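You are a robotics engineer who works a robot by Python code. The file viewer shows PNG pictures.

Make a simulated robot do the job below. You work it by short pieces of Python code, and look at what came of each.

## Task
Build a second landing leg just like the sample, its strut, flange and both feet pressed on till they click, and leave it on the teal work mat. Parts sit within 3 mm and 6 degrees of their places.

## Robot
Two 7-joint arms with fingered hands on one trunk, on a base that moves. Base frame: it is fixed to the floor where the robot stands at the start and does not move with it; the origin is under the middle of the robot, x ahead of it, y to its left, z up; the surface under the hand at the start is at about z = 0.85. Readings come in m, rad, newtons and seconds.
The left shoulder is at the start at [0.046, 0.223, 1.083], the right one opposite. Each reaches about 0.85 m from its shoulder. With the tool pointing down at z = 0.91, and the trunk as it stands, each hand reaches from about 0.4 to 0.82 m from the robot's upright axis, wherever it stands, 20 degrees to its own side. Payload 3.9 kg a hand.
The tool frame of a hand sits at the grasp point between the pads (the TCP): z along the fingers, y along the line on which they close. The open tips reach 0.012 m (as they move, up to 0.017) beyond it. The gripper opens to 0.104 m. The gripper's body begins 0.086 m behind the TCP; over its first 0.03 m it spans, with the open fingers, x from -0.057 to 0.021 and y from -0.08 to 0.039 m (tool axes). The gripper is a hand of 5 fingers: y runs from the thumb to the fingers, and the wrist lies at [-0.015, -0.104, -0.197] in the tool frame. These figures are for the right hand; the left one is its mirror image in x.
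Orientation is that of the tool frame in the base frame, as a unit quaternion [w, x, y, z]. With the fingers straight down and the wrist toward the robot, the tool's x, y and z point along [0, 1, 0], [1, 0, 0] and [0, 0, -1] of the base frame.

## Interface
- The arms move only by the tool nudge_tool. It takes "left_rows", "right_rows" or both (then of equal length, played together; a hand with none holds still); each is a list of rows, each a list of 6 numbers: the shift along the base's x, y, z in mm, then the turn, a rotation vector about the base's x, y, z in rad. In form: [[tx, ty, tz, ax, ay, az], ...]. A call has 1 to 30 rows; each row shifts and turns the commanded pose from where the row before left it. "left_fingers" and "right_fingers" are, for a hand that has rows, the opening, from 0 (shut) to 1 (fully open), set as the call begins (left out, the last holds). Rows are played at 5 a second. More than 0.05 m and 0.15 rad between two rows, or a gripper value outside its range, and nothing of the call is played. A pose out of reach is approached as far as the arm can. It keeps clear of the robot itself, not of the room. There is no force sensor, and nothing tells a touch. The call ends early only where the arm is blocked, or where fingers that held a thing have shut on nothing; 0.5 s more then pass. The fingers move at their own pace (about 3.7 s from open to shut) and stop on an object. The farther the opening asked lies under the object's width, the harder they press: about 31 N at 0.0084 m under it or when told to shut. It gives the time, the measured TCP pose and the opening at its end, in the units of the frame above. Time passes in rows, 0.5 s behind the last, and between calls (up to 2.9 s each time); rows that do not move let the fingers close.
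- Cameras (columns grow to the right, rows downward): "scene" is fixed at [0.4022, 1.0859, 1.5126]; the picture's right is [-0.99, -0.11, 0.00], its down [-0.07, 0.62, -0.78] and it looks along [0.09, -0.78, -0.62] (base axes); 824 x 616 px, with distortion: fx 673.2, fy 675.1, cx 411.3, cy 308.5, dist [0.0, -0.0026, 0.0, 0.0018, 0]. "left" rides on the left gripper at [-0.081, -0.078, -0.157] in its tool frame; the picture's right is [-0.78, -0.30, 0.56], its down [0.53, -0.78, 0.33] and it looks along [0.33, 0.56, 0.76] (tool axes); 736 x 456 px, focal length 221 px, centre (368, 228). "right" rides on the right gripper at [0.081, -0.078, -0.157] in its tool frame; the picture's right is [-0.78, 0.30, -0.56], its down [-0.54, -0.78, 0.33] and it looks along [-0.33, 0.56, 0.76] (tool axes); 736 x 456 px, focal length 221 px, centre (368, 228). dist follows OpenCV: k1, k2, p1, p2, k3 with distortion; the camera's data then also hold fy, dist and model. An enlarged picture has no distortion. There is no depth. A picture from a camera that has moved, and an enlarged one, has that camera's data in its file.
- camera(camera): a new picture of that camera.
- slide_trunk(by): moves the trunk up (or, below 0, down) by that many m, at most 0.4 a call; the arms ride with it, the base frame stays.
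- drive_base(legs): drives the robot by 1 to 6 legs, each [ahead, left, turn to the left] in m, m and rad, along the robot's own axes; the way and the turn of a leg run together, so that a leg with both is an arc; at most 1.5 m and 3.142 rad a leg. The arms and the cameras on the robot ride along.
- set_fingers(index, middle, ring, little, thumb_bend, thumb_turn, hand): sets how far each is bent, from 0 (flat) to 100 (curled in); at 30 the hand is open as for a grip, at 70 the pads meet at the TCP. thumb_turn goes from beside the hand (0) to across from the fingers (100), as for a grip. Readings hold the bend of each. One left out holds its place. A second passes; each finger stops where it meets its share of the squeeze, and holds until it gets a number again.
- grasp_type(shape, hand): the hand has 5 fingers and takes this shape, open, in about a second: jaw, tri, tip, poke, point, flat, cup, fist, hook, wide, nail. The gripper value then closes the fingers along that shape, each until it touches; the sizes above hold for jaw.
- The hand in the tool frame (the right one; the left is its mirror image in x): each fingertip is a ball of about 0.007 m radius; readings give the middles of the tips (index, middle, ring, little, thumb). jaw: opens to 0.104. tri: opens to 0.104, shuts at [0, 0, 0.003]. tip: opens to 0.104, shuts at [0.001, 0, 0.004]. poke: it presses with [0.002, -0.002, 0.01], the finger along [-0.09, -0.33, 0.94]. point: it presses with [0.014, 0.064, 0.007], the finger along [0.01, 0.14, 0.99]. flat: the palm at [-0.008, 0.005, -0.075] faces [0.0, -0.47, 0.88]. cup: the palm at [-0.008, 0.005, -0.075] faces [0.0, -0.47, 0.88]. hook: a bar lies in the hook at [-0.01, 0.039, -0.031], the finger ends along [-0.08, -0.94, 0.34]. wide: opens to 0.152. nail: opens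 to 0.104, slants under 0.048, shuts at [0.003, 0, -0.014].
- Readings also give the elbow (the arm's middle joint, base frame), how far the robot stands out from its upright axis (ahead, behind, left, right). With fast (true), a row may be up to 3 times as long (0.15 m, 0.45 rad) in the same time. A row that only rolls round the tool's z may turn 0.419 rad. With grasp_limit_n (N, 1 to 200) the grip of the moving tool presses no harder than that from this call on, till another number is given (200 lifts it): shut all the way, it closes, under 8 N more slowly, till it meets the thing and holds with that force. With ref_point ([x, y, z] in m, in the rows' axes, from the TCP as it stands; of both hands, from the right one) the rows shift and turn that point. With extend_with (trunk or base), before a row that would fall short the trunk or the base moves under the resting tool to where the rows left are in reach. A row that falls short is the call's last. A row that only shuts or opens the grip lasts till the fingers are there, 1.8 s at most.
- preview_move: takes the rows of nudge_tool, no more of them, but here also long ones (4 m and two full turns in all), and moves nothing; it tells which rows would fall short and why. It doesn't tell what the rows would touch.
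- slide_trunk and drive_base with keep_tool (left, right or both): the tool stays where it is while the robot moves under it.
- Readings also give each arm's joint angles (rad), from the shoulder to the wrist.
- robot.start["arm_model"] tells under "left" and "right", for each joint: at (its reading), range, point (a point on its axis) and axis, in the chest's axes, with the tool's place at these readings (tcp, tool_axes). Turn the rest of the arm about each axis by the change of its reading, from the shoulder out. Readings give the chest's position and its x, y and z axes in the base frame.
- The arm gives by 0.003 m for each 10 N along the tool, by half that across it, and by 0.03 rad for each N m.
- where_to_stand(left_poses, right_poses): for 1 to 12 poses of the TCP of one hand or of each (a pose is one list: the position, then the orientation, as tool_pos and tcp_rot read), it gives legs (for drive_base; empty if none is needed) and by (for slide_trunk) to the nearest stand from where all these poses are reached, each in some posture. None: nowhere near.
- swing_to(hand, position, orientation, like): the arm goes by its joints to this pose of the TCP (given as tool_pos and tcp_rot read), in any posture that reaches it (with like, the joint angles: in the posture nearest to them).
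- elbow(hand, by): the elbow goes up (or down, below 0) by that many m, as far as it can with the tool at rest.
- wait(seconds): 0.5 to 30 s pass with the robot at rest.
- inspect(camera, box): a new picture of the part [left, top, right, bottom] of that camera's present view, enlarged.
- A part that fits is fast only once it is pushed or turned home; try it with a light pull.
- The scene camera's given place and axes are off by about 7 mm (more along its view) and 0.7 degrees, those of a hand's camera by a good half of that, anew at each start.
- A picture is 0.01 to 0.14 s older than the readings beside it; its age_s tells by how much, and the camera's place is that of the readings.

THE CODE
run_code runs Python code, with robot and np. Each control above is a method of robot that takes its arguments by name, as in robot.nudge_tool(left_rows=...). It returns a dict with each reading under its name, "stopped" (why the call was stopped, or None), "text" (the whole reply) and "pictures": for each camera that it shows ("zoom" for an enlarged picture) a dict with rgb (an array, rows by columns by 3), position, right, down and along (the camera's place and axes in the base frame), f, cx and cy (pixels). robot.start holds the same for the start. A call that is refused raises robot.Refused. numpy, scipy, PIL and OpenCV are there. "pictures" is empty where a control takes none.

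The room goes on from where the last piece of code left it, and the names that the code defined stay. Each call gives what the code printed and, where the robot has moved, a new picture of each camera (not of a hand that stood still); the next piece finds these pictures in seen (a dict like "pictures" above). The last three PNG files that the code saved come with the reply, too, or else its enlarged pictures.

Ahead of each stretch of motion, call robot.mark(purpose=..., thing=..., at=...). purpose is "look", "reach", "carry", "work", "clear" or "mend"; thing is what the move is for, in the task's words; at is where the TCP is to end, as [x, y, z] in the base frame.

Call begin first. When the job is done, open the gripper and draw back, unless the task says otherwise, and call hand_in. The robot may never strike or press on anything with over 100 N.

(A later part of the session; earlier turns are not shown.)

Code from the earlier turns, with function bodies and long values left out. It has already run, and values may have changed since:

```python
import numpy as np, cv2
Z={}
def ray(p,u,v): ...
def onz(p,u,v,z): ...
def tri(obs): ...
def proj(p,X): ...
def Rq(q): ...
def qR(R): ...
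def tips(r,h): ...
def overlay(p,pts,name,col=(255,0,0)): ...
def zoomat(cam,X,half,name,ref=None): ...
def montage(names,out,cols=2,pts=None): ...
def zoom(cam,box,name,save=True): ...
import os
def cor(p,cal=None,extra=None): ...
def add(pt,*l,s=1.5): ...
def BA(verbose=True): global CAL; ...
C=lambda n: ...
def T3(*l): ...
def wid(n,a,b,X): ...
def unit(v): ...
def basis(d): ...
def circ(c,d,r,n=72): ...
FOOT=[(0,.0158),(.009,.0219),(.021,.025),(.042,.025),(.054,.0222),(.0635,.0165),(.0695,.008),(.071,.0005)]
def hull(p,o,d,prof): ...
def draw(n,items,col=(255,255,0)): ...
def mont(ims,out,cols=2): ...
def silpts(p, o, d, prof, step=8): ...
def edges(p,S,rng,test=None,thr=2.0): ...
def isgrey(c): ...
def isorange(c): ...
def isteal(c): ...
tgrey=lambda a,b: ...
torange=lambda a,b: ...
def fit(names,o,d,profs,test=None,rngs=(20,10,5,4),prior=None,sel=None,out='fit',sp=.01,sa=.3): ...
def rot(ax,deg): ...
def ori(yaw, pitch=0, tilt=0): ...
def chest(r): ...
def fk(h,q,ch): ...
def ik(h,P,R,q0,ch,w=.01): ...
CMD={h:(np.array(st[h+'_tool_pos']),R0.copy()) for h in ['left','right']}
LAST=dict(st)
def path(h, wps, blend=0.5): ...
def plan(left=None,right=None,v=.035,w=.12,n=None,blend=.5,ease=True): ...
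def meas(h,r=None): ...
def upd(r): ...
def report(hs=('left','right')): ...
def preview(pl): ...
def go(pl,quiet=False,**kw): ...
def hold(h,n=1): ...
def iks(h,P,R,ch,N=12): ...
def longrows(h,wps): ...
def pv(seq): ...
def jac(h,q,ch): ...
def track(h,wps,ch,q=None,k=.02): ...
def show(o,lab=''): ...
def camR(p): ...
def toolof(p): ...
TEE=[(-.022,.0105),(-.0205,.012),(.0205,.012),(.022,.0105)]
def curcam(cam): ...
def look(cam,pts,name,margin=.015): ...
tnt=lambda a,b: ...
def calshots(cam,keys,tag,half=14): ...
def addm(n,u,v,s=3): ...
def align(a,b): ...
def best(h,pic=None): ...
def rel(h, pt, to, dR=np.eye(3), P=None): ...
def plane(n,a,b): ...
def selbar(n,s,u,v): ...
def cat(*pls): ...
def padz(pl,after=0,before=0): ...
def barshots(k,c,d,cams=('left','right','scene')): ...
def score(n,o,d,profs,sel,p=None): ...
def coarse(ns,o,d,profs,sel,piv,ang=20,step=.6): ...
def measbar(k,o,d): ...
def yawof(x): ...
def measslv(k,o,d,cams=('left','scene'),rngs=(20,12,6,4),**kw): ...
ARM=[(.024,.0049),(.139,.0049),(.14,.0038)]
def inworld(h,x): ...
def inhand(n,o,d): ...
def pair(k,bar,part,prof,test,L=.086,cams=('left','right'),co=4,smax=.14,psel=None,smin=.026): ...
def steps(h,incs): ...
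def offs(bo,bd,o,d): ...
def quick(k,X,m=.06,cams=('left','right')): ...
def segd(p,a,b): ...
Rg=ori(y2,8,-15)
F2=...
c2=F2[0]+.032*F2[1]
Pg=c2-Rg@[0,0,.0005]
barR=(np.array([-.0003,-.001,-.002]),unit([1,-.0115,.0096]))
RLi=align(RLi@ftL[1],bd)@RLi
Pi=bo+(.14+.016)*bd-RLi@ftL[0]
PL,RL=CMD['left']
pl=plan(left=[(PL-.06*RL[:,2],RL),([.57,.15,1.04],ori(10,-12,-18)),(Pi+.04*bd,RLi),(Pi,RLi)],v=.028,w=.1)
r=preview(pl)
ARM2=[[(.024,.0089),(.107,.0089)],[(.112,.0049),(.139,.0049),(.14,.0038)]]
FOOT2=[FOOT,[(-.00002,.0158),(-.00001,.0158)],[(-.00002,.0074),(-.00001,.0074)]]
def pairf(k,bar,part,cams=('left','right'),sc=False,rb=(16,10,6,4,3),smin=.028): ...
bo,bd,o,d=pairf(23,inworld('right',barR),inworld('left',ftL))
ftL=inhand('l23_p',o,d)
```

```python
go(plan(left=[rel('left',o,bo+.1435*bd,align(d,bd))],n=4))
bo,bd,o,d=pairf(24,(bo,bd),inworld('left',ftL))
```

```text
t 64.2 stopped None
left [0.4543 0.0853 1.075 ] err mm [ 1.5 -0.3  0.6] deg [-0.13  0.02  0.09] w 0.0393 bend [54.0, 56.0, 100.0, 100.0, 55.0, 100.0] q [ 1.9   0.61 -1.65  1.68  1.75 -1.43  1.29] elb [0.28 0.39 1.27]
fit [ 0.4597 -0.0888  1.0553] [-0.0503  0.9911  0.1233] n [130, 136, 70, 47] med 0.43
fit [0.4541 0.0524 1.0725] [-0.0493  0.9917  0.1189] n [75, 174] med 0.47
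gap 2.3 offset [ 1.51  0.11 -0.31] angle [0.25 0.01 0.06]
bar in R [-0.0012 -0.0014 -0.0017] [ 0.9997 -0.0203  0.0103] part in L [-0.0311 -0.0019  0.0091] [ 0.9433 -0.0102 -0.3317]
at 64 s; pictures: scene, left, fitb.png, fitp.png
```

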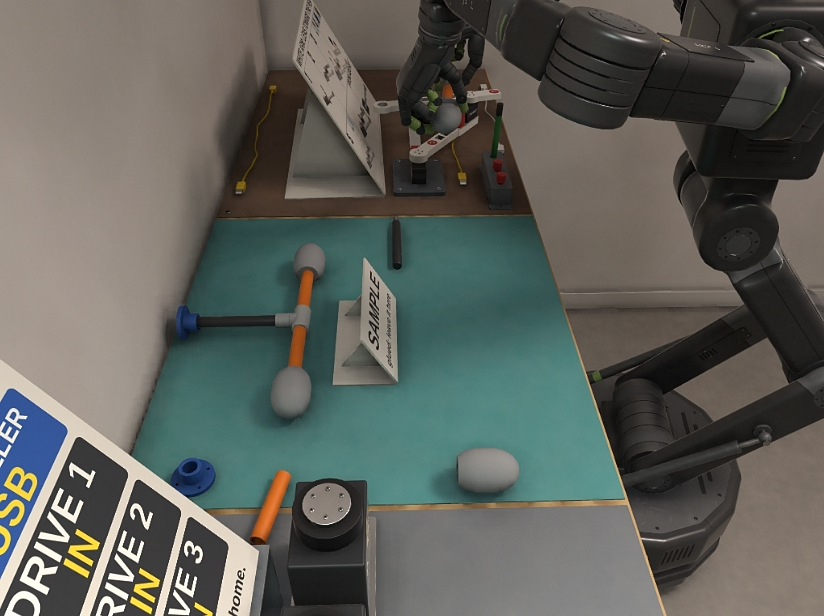

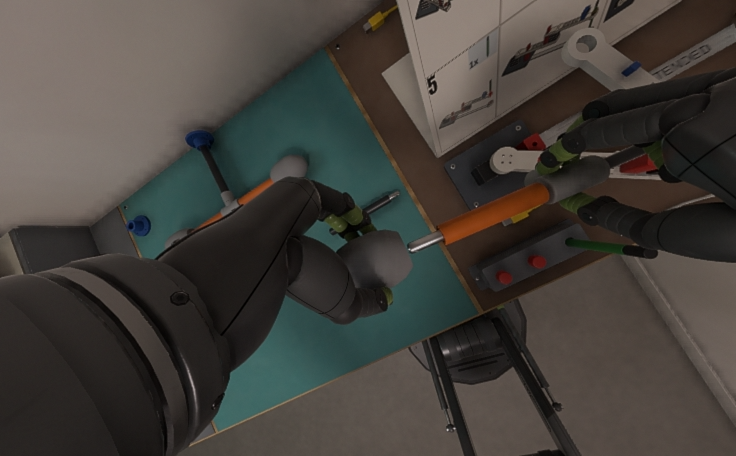

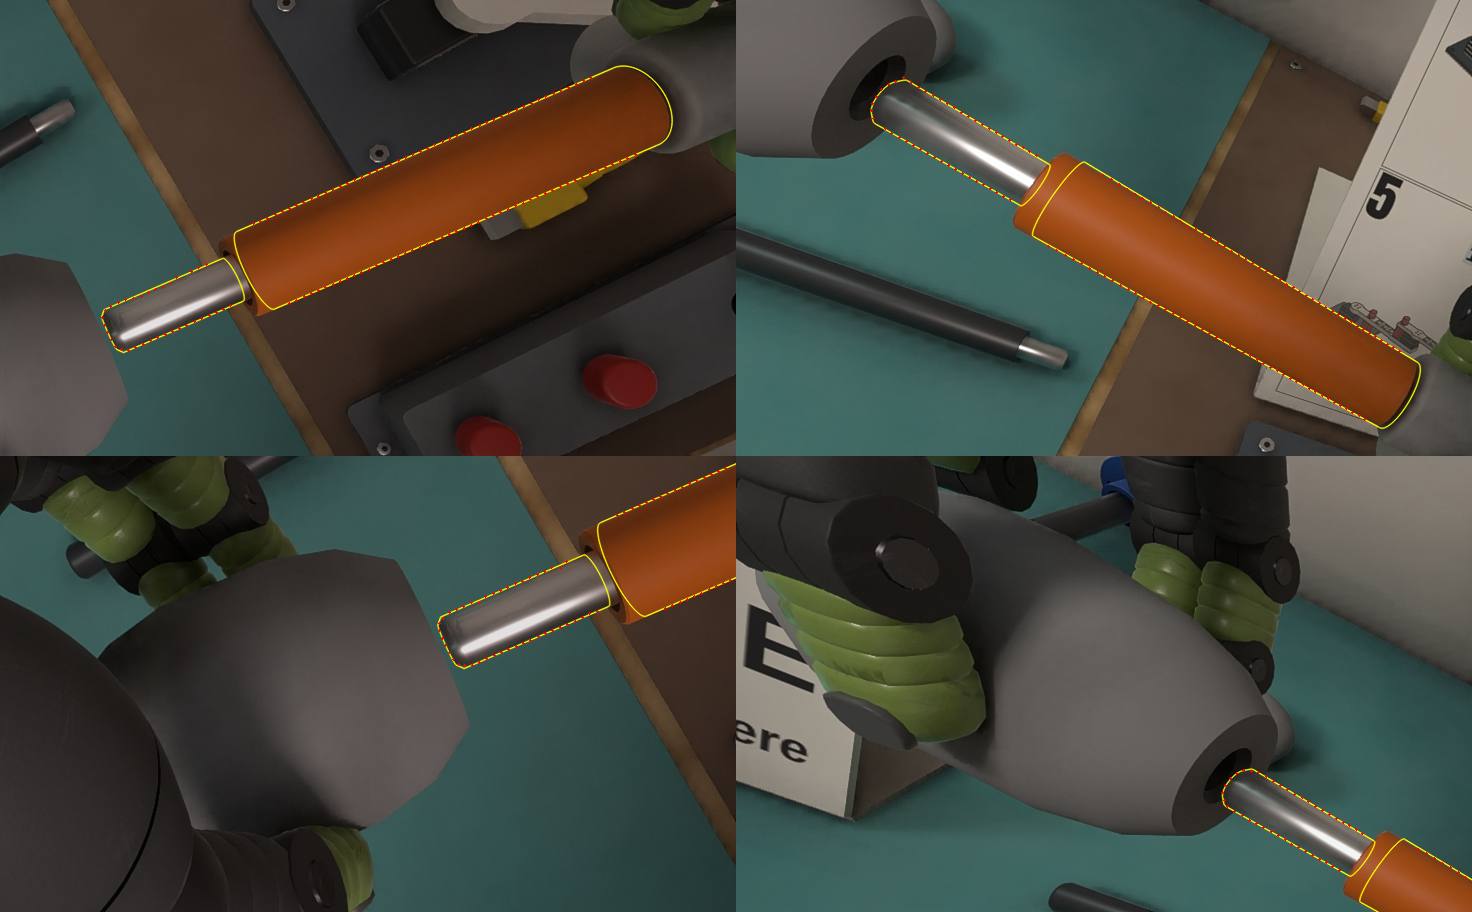

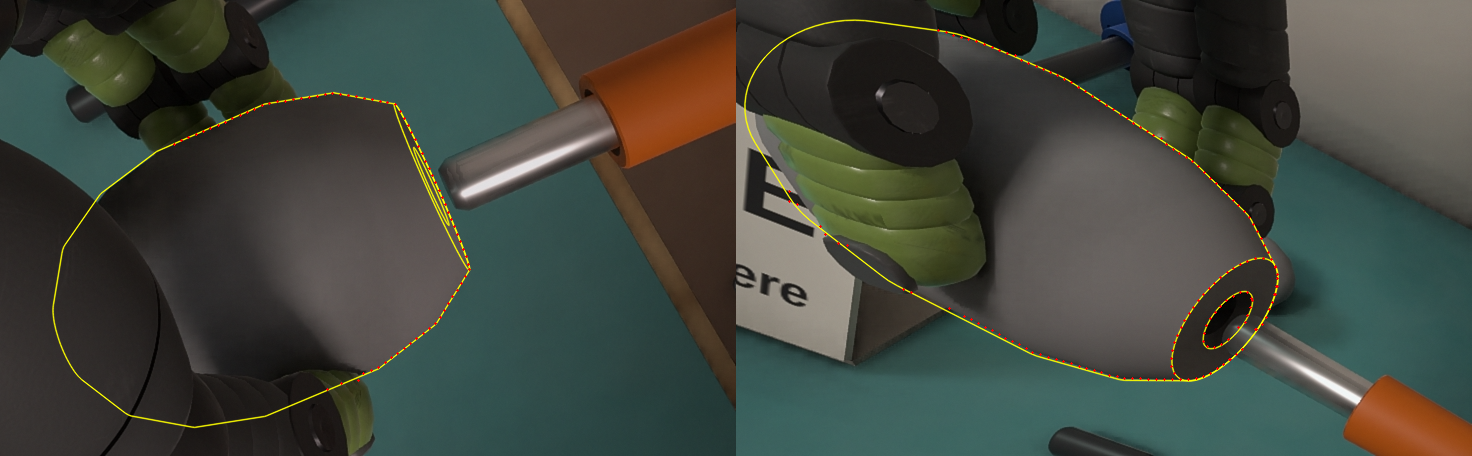

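```python
gap,off=offs(bo,bd,o,d);ftL=inhand('l24_p',o,d);barR=inhand('r24_b',bo,bd)
robot.mark(purpose='work',thing='foot',at=(CMD['left'][0]-.034*bd).tolist())
ax=bd.copy()
go(steps('left',[-.7*off-.001*ax,-.002*ax,-.003*ax]+[-.004*ax]*5));report(['right'])
def depth(k,sg=1):
    bo,bd=inworld('right',barR);o,d=inworld('left',ftL);nb=[];ns=[]
    for cam in('left','right'):
        n='%s%s_p'%(cam[0],k);look(cam,[o-.015*d,o+.05*d],n,.03);ns.append(n)
        n='%s%s_b'%(cam[0],k);look(cam,[bo-.02*bd,bo+.115*bd],n,.018);nb.append(n)
    bo,bd=fit(nb,bo,bd,[ARM2[0],TEE],None,rngs=(20,12,6,4,3),sel=lambda n,s,u,v:.03<s<.104 or -.023<s<.0225,out='fitb')
    Cc={n:(C(n)['position']-o)@d<-.015 for n in ns}
    o,d=fit(ns,o,d,FOOT2[:2],None,rngs=(20,12,6,4,3),out='fitp',sel=lambda n,s,u,v:Cc[n] if s<-5e-6 else s<.04)
    print('face at %.1f'%((o-bo)@bd*1000),'angle',np.degrees(np.cross(d,bd)).round(2))
    print('bar in R',*inhand('r%s_b'%k,bo,bd),'part in L',*inhand('l%s_p'%k,o,d))
    for h in('left','right'): print(h,'axial err %.1f'%((meas(h)[0]-CMD[h][0])@ax*1000),'%.1f'%((toolof(Z['%s%s_b'%(h[0],k)])[0]-CMD[h][0])@ax*1000),[LAST[h+'_fingertips'][i] for i in(0,1,4)])
    return bo,bd,o,d
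bo,bd,o,d=depth(25)
```

```text
t 66.2 stopped None
left [0.4537 0.0598 1.0713] err mm [ 0.6  0.  -0.1] deg [-0.17  0.   -0.06] w 0.0393 bend [54.0, 56.0, 100.0, 100.0, 55.0, 100.0] q [ 1.88  0.55 -1.65  1.66  1.74 -1.42  1.33] elb [0.3  0.38 1.27]
t 66.2 stopped None
right [ 0.4606 -0.0875  1.0559] err mm [ 0.6 -2.5  0.9] deg [-0.06  0.09  0.07] w 0.0167 bend [64.0, 64.0, 100.0, 100.0, 62.0, 100.0] q [ 2.3   0.58 -2.22  2.23 -2.22  1.   -1.2 ] elb [ 0.24 -0.39  1.36]
fit [ 0.4591 -0.0889  1.0565] [-0.0451  0.9933  0.1065] n [161, 128] med 0.44
fit [0.4538 0.0265 1.0691] [-0.0552  0.9919  0.1147] n [72, 126] med 0.51
face at 116.2 angle [-0.47  0.04 -0.58]
bar in R [-0.0007 -0.0017 -0.0031] [ 0.9994 -0.0177  0.0281] part in L [-0.0311 -0.0013  0.0098] [ 0.9451 -0.0162 -0.3263]
left axial err -0.0 -0.7 [[-0.009, 0.0272, 0.0033], [0.0075, 0.0262, 0.0037], [-0.0001, -0.03, 0.003]]
right axial err -2.4 -2.9 [[0.0088, 0.0146, 0.0043], [-0.009, 0.0159, 0.0043], [-0.0007, -0.0171, 0.0023]]
at 66 s; pictures: scene, left, fitb.png, fitp.png
```

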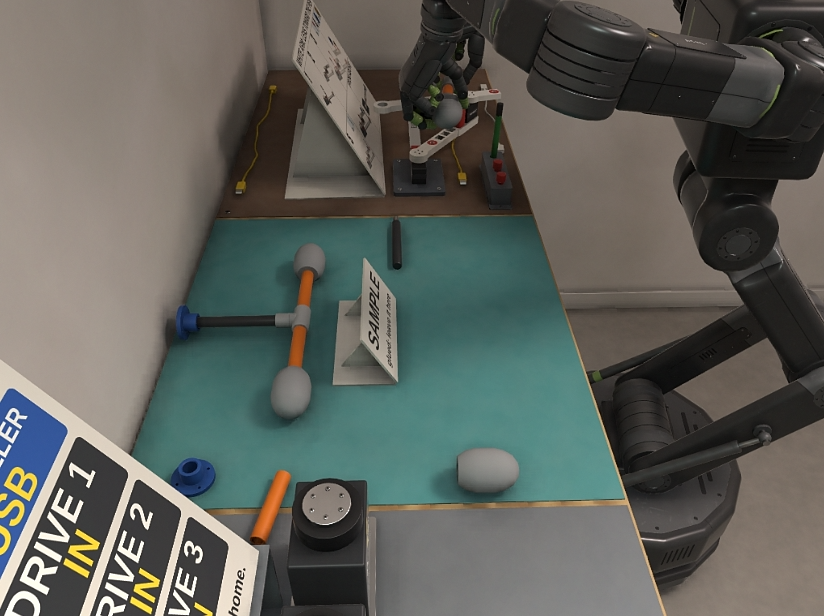

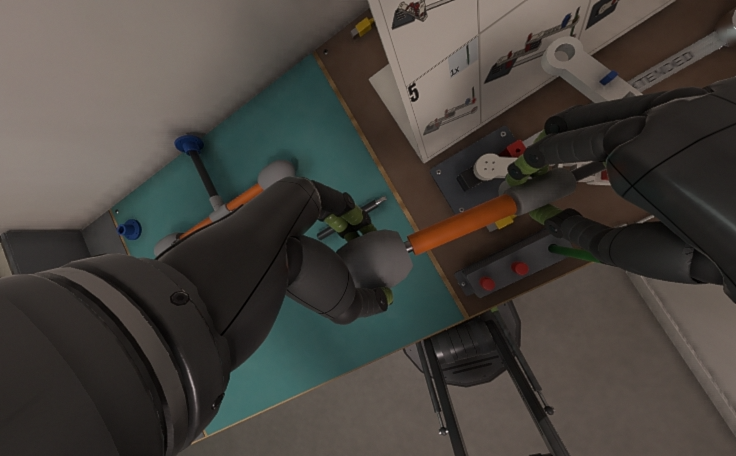

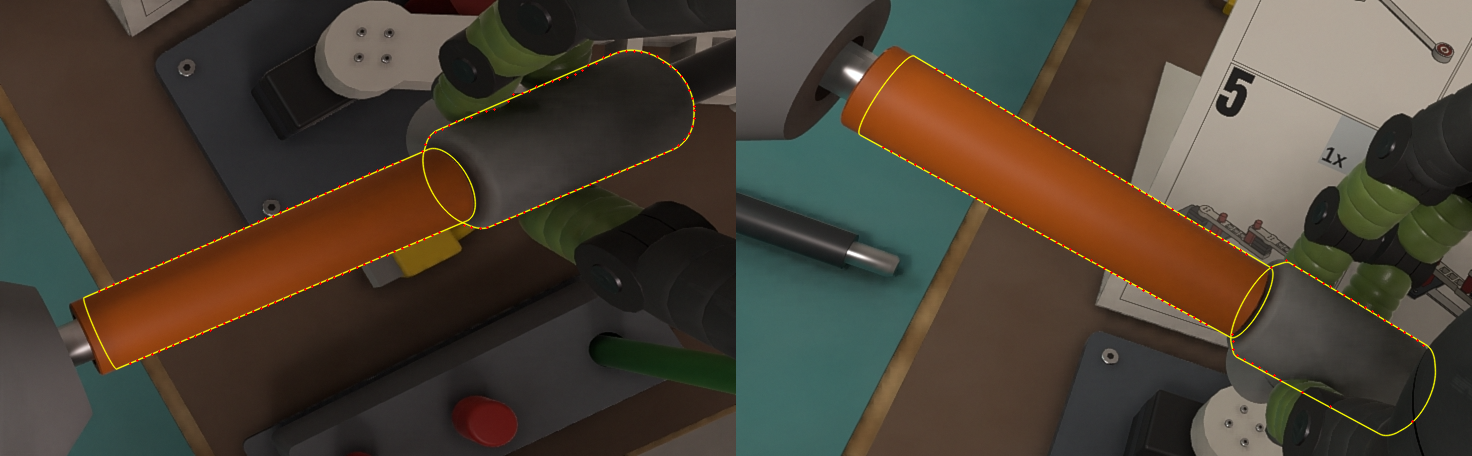

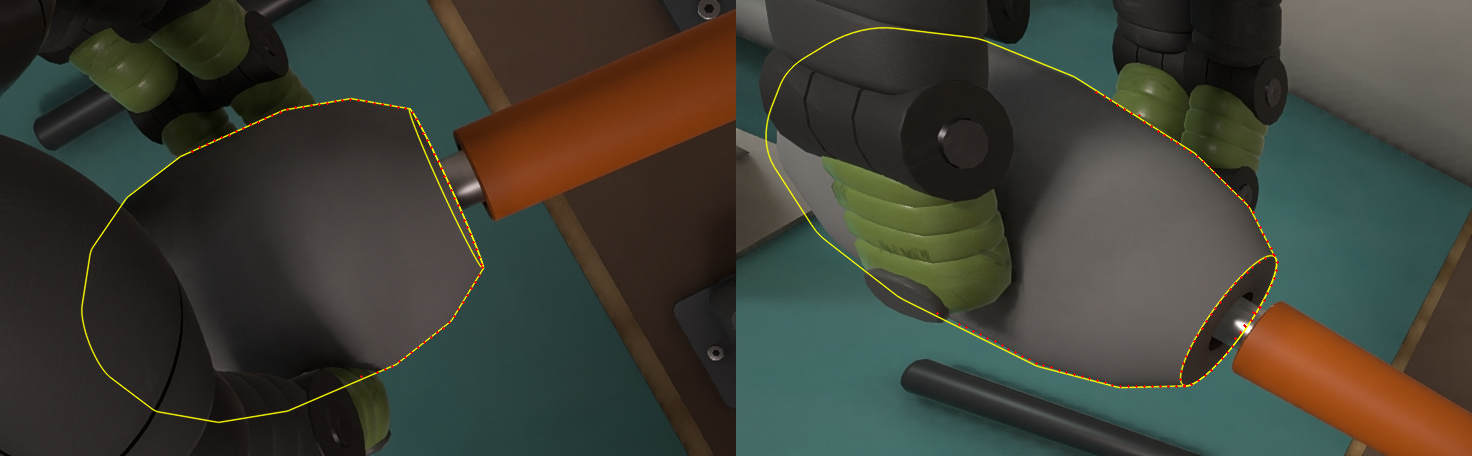

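```python
go(steps('left',[-.003*ax,-.002*ax,-.002*ax,-.002*ax,-.002*ax]));report(['right'])
bo,bd,o,d=depth(26)
```

```text
t 67.5 stopped None
left [0.4541 0.051  1.0707] err mm [0.5 2.1 0.6] deg [ 0.15 -0.02  0.2 ] w 0.0396 bend [54.0, 55.0, 100.0, 100.0, 55.0, 100.0] q [ 1.88  0.52 -1.64  1.65  1.74 -1.42  1.35] elb [0.3  0.37 1.27]
t 67.5 stopped None
right [ 0.4614 -0.0897  1.0555] err mm [ 1.4 -4.7  0.5] deg [-0.27  0.03 -0.29] w 0.0167 bend [64.0, 64.0, 100.0, 100.0, 62.0, 100.0] q [ 2.3   0.58 -2.23  2.23 -2.22  1.   -1.2 ] elb [ 0.24 -0.39  1.36]
fit [ 0.4607 -0.0904  1.0545] [-0.0509  0.9924  0.1118] n [156, 132] med 0.5
fit [0.4553 0.0184 1.0673] [-0.0453  0.9927  0.1119] n [53, 111] med 0.43
face at 109.6 angle [-0.   -0.04  0.32]
bar in R [-0.0003 -0.0003 -0.0005] [ 0.9995 -0.0263  0.0199] part in L [-0.0311 -0.001   0.011 ] [ 0.9454 -0.0004 -0.3259]
left axial err 2.2 2.3 [[-0.009, 0.0272, 0.0033], [0.0095, 0.0256, 0.0041], [0.0017, -0.0299, 0.003]]
right axial err -4.7 -5.1 [[0.0088, 0.0146, 0.0043], [-0.009, 0.0159, 0.0043], [-0.0008, -0.0171, 0.0017]]
at 68 s; pictures: scene, left, fitb.png, fitp.png
```

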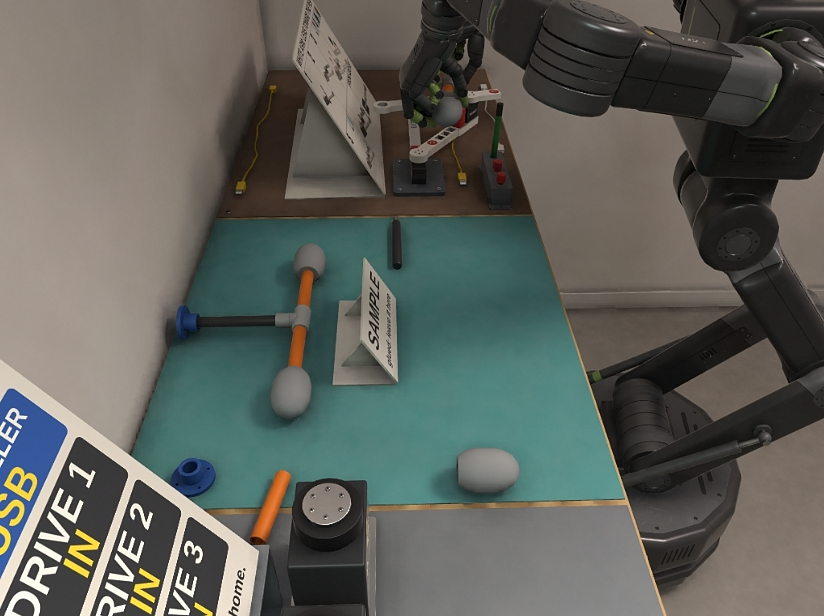

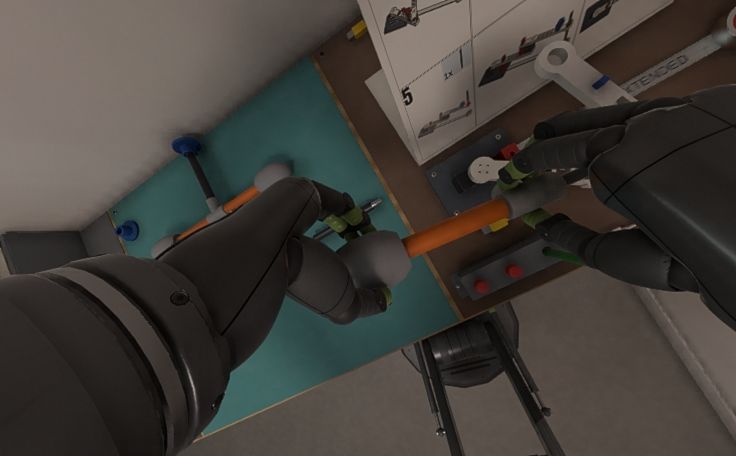

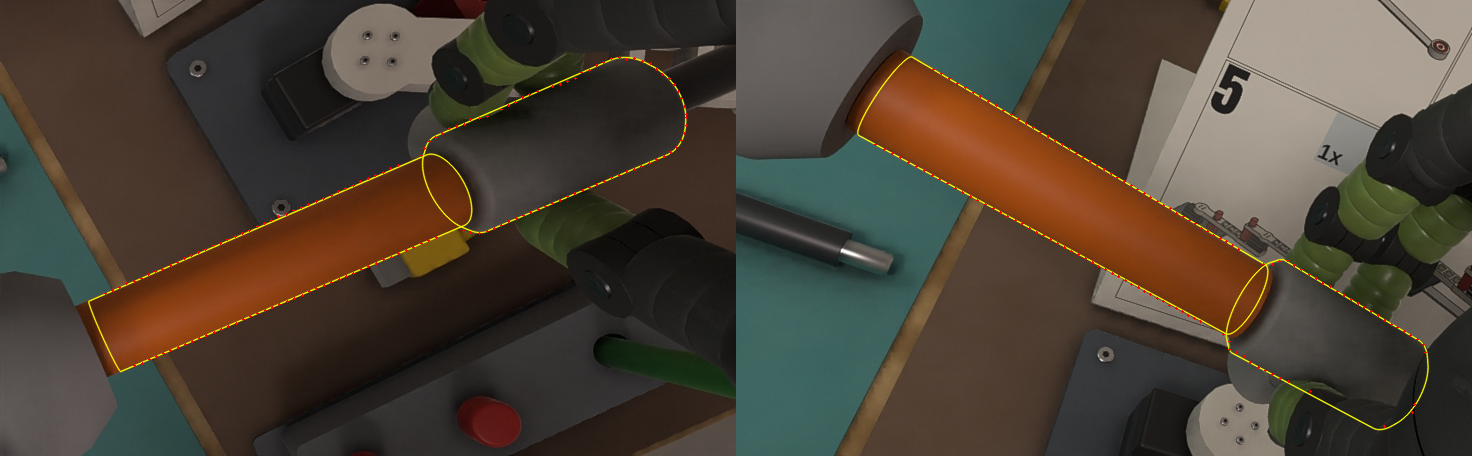

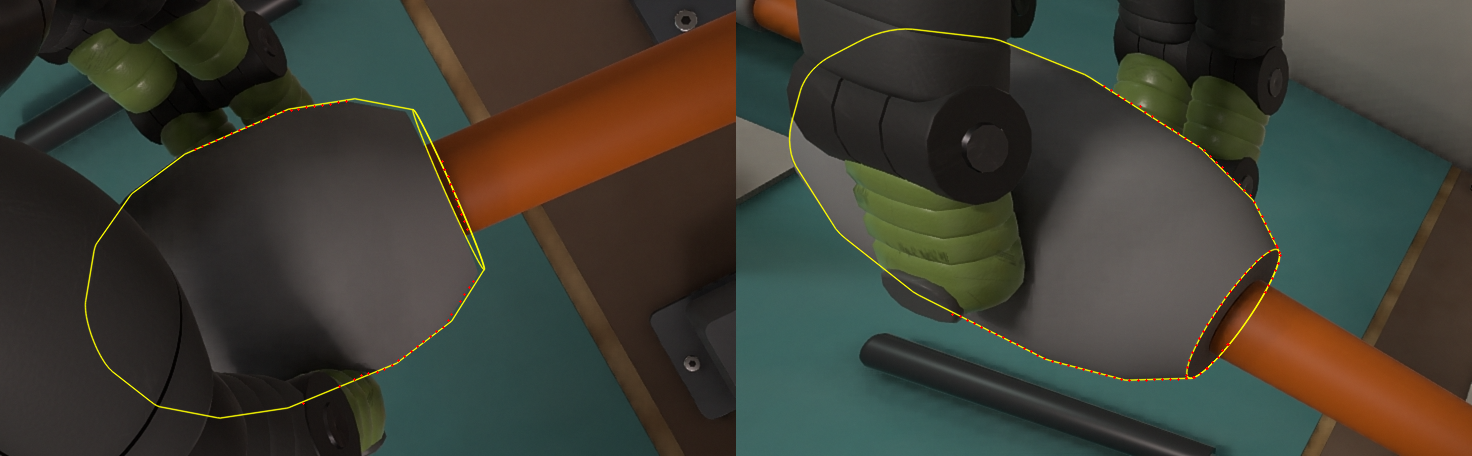

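```python
da=unit([-.157,.988,0])
look('scene',[[.65,.25,.874],[.661,.18,.874]],'s_sfR',.035);look('scene',[[.616,.465,.874],[.605,.535,.874]],'s_sfL',.035)
pr=lambda o,d:[(o[2]-.8747)/.0003,d[2]/.003]
oR,dR=fit(['s_sfR','l_parts','r_sample'],[.6498,.2505,.8747],-da,FOOT,None,rngs=(12,8,5,3),prior=pr,out='f1')
oL,dL=fit(['s_sfL','r_sample'],[.6165,.466,.8747],da,FOOT,None,rngs=(14,8,5,3),prior=pr,out='f2')
print('sample face to face',np.linalg.norm(oR-oL)/2)
go(steps('left',[-.0015*ax,-.0015*ax]));report(['right'])
bo,bd,o,d=depth(27)
os.remove('fitb.png')
```

```text
fit [0.649  0.2503 0.8747] [ 0.1436 -0.9896  0.0002] n [126, 37, 34] med 0.41
fit [0.6172 0.468  0.8747] [-0.1434  0.9897 -0.0002] n [133, 60] med 0.16
sample face to face 0.10999814656110188
t 68.3 stopped None
left [0.4552 0.0489 1.0689] err mm [ 1.4  3.  -0.8] deg [ 0.15 -0.02  0.2 ] w 0.0396 bend [55.0, 55.0, 100.0, 100.0, 58.0, 100.0] q [ 1.88  0.52 -1.64  1.64  1.73 -1.42  1.35] elb [0.3  0.37 1.26]
t 68.3 stopped None
right [ 0.4608 -0.0898  1.056 ] err mm [ 0.8 -4.8  1. ] deg [-0.25  0.04 -0.45] w 0.0168 bend [64.0, 64.0, 100.0, 100.0, 62.0, 100.0] q [ 2.3   0.59 -2.23  2.23 -2.22  1.   -1.2 ] elb [ 0.24 -0.39  1.36]
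fit [ 0.4603 -0.0913  1.0542] [-0.0375  0.9939  0.1038] n [157, 133] med 0.49
fit [0.4574 0.0179 1.0635] [-0.0658  0.9805  0.1852] n [45, 104] med 0.88
face at 109.6 angle [-4.72 -0.01 -1.64]
bar in R [ 0.0013 -0.0008 -0.0013] [ 0.9994 -0.0182  0.028 ] part in L [-0.0299  0.001   0.0133] [ 0.9255 -0.0545 -0.3749]
left axial err 2.8 3.9 [[-0.009, 0.0272, 0.0033], [0.0095, 0.0256, 0.0041], [0.0021, -0.0302, 0.0032]]
right axial err -4.7 -7.6 [[0.0088, 0.0146, 0.0043], [-0.009, 0.0159, 0.0043], [-0.0008, -0.0171, 0.0017]]
at 68 s; pictures: scene, f1.png, f2.png, fitp.png
```

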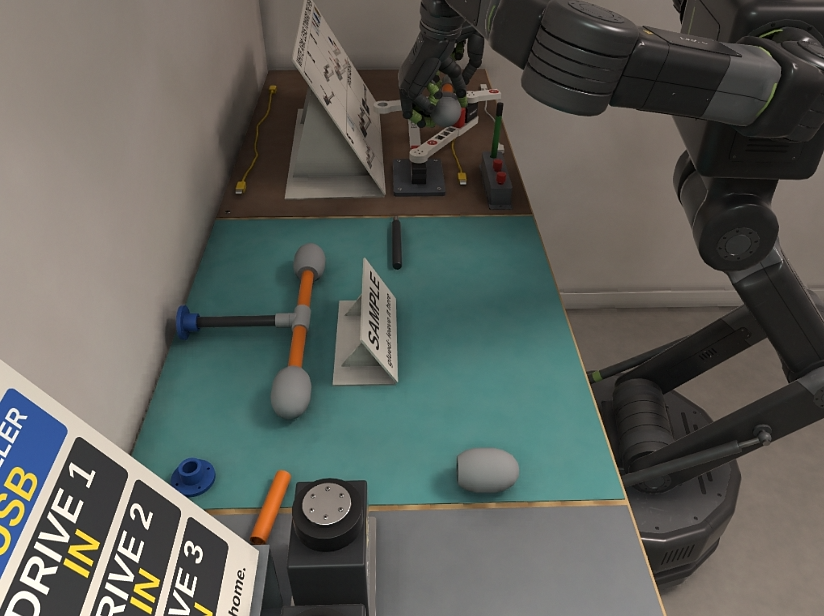

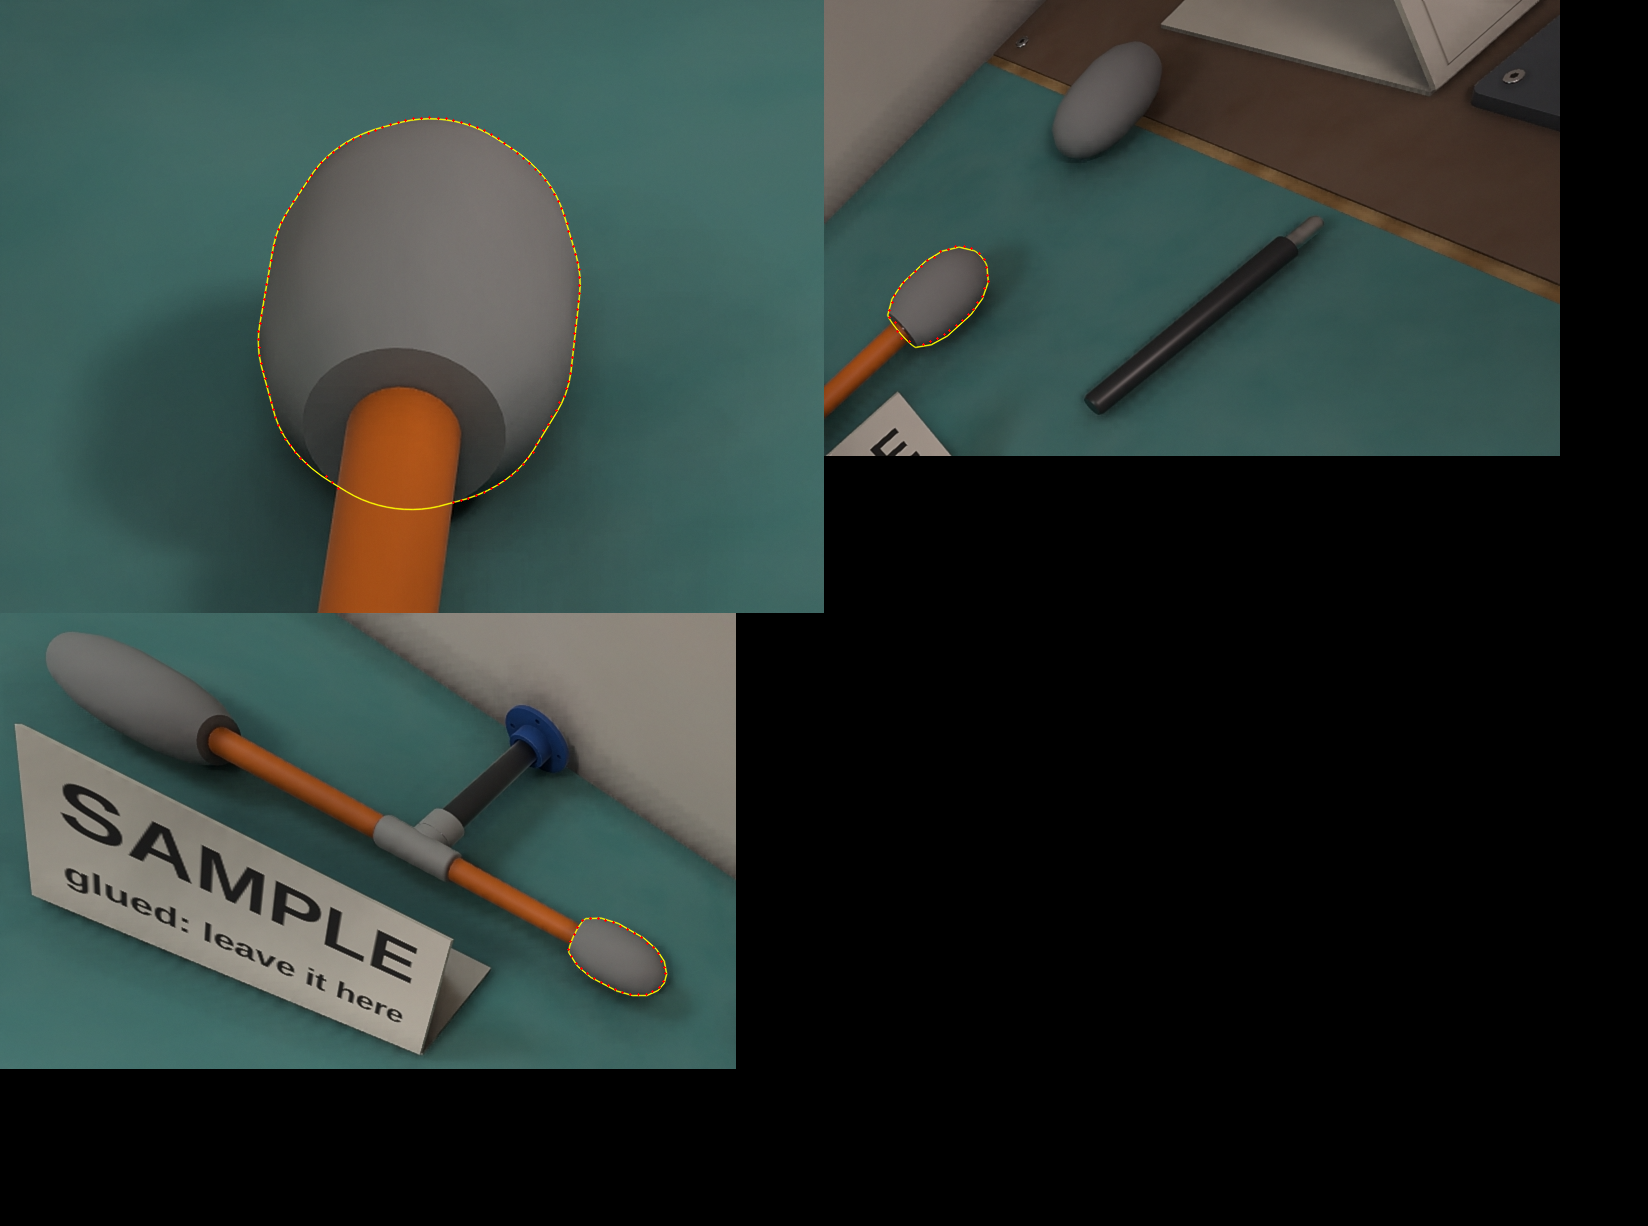

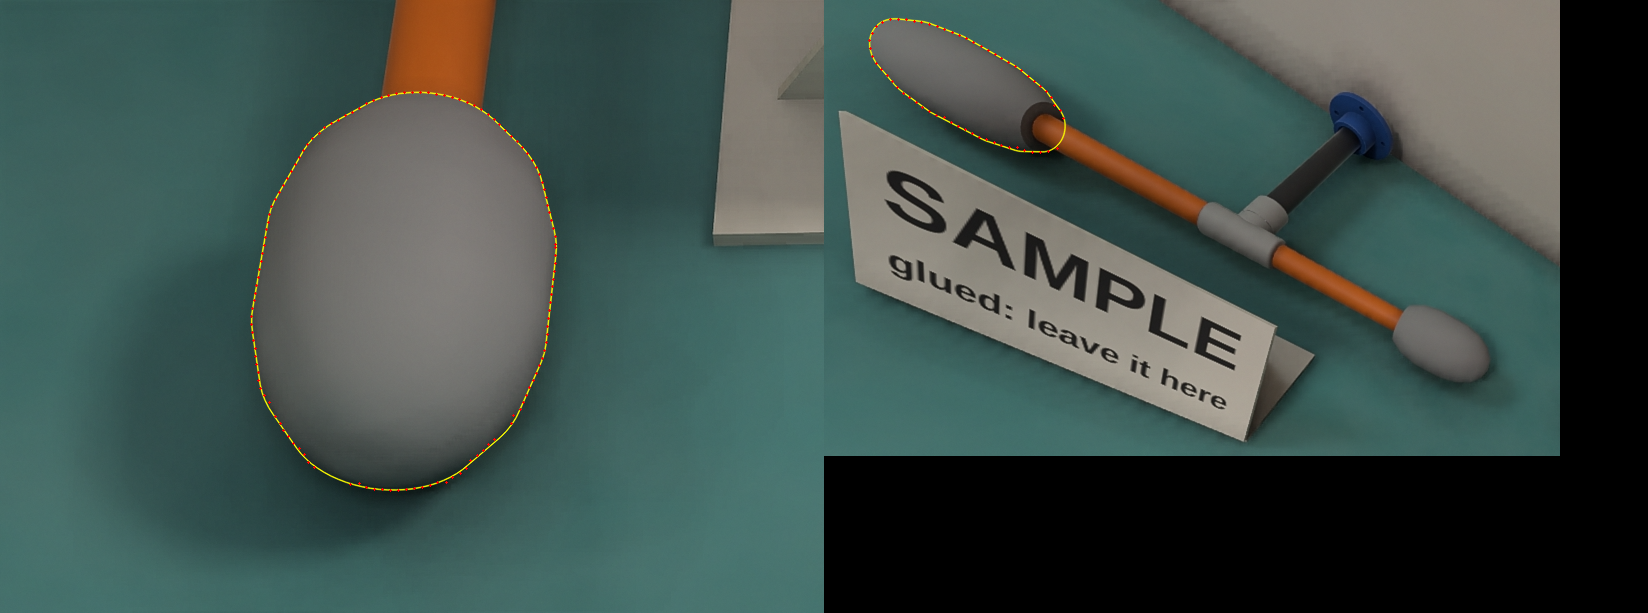

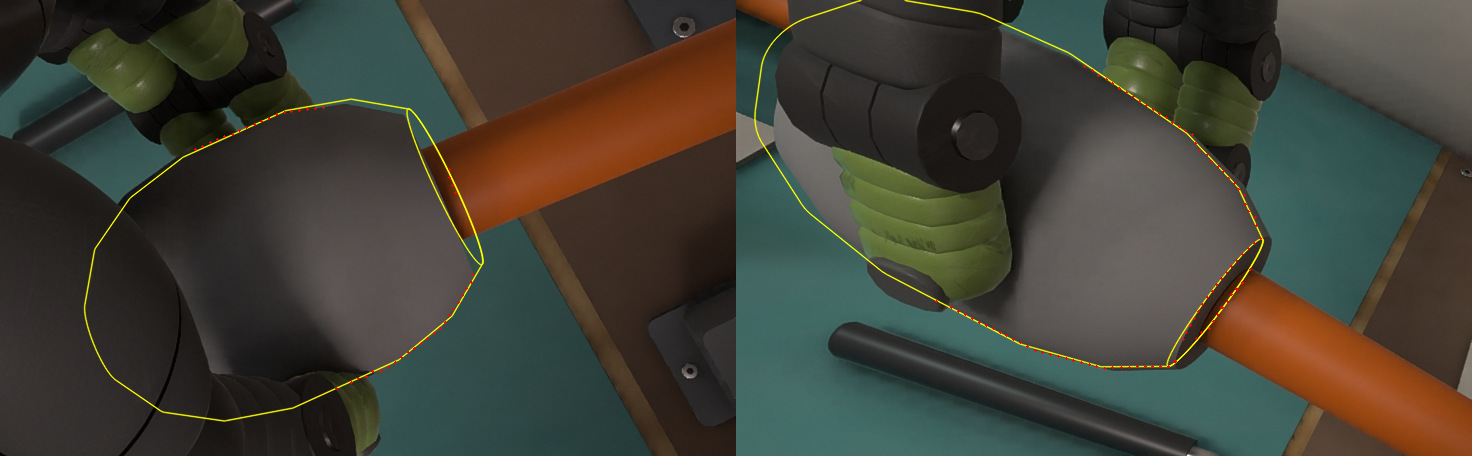

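```python
def rshots(k):
    zoom('right',[215,160,275,205],'r%s_a'%k,False);zoom('right',[320,230,380,275],'r%s_c'%k,False);return [Z['r%s_a'%k]['rgb'],Z['r%s_c'%k]['rgb']]
a_=rshots(27)
go(steps('left',[.003*ax,.003*ax,.003*ax,.002*ax]));report(['right'])
b_=rshots(28);mont(a_+b_,'m')
for h in('left','right'): print(h,'axial err %.1f'%((meas(h)[0]-CMD[h][0])@ax*1000))
```

```text
t 69.3 stopped None
left [0.4529 0.0565 1.0709] err mm [-0.3 -0.3 -0.2] deg [-0.36 -0.03 -0.18] w 0.0396 bend [54.0, 56.0, 100.0, 100.0, 55.0, 100.0] q [ 1.88  0.54 -1.64  1.66  1.74 -1.42  1.34] elb [0.3  0.37 1.27]
t 69.3 stopped None
right [ 0.4611 -0.0858  1.0551] err mm [ 1.1 -0.8  0.1] deg [-0.    0.16  0.24] w 0.0169 bend [64.0, 64.0, 100.0, 100.0, 62.0, 100.0] q [ 2.3   0.58 -2.22  2.23 -2.22  1.   -1.2 ] elb [ 0.24 -0.39  1.36]
left axial err -0.3
right axial err -0.8
at 69 s; pictures: scene, right, left, m.png
```

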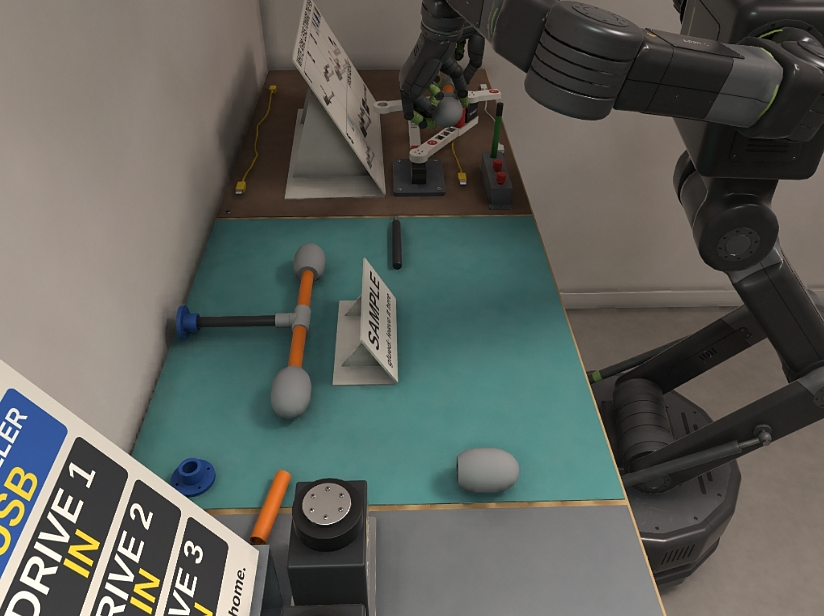

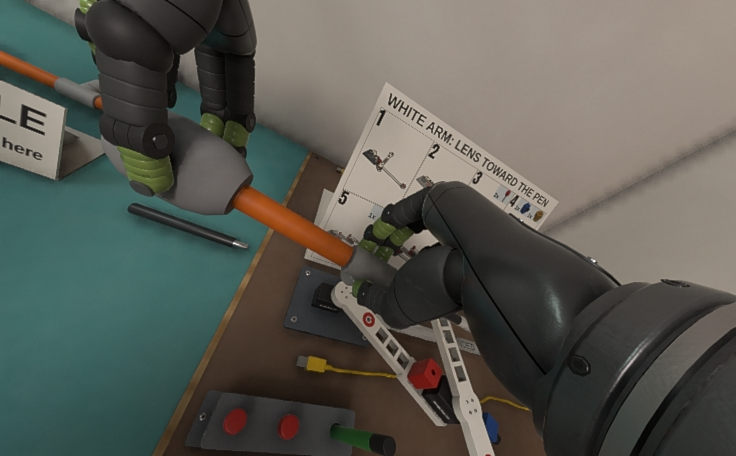

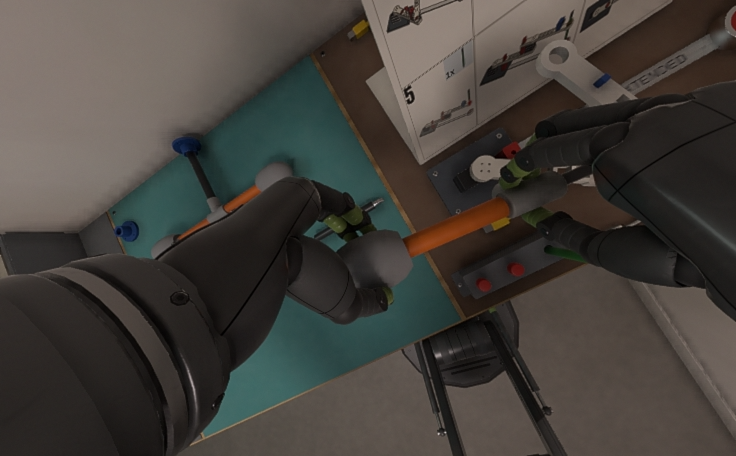

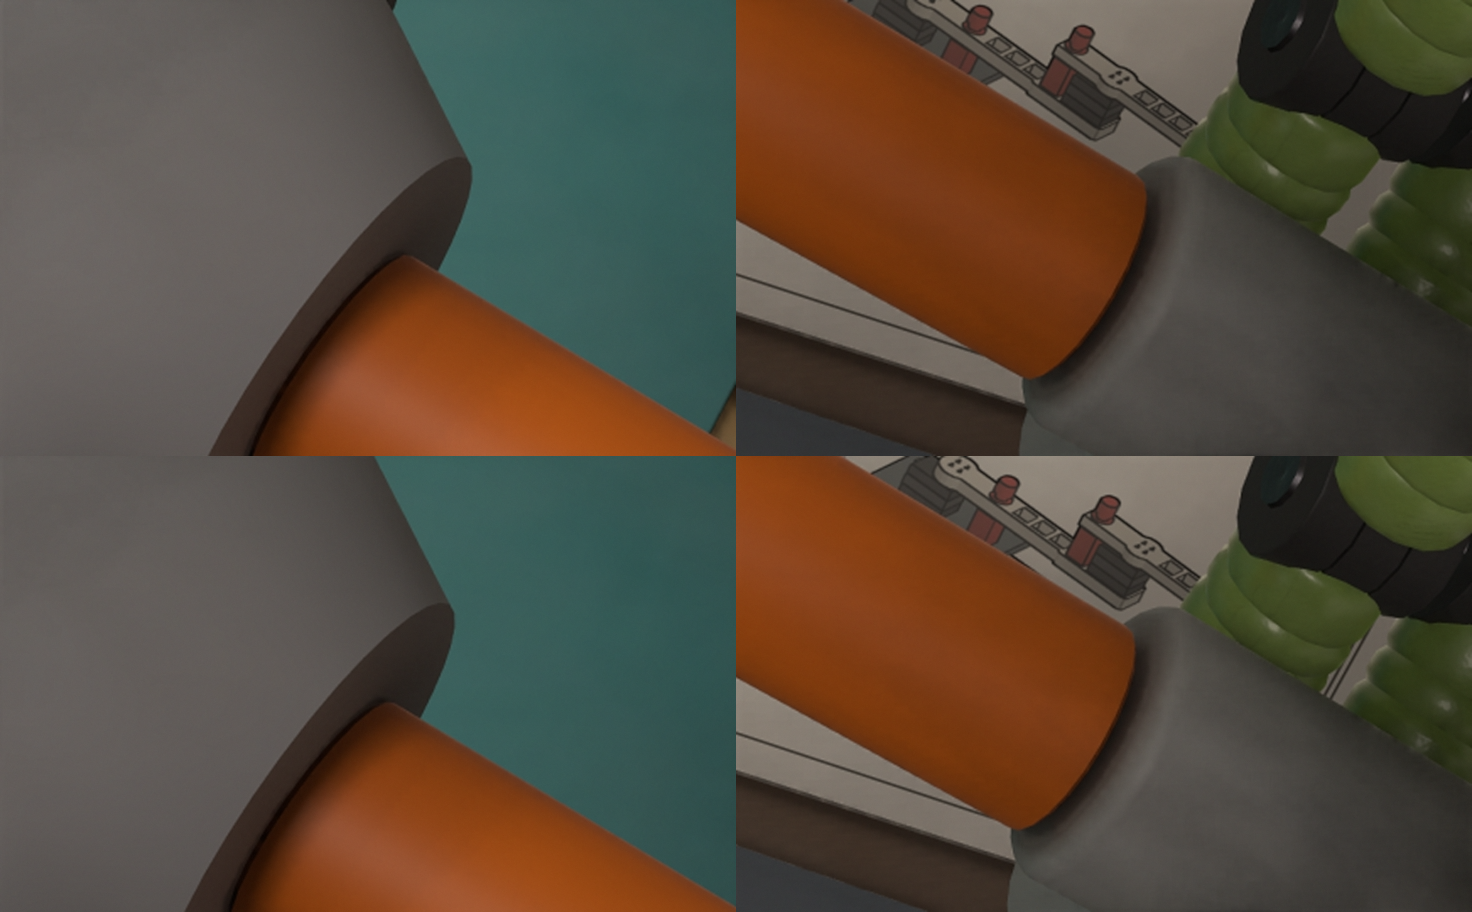

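```python
go(steps('left',[.0015*ax,.001*ax]));report(['right'])
c_=rshots(29);mont(a_+c_,'m')
for h in('left','right'): print(h,'axial err %.1f'%((meas(h)[0]-CMD[h][0])@ax*1000))
```

```text
t 70.0 stopped None
left [0.4536 0.059  1.0713] err mm [ 0.5 -0.3 -0.1] deg [-0.37 -0.06 -0.26] w 0.0393 bend [54.0, 56.0, 100.0, 100.0, 55.0, 100.0] q [ 1.88  0.55 -1.64  1.66  1.74 -1.42  1.33] elb [0.3  0.38 1.27]
t 70.0 stopped None
right [ 0.4606 -0.0843  1.0554] err mm [0.6 0.7 0.4] deg [-0.    0.16  0.24] w 0.0168 bend [64.0, 64.0, 100.0, 100.0, 62.0, 100.0] q [ 2.3   0.58 -2.22  2.23 -2.22  0.99 -1.2 ] elb [ 0.24 -0.39  1.36]
left axial err -0.3
right axial err 0.7
at 70 s; pictures: scene, m.png
```

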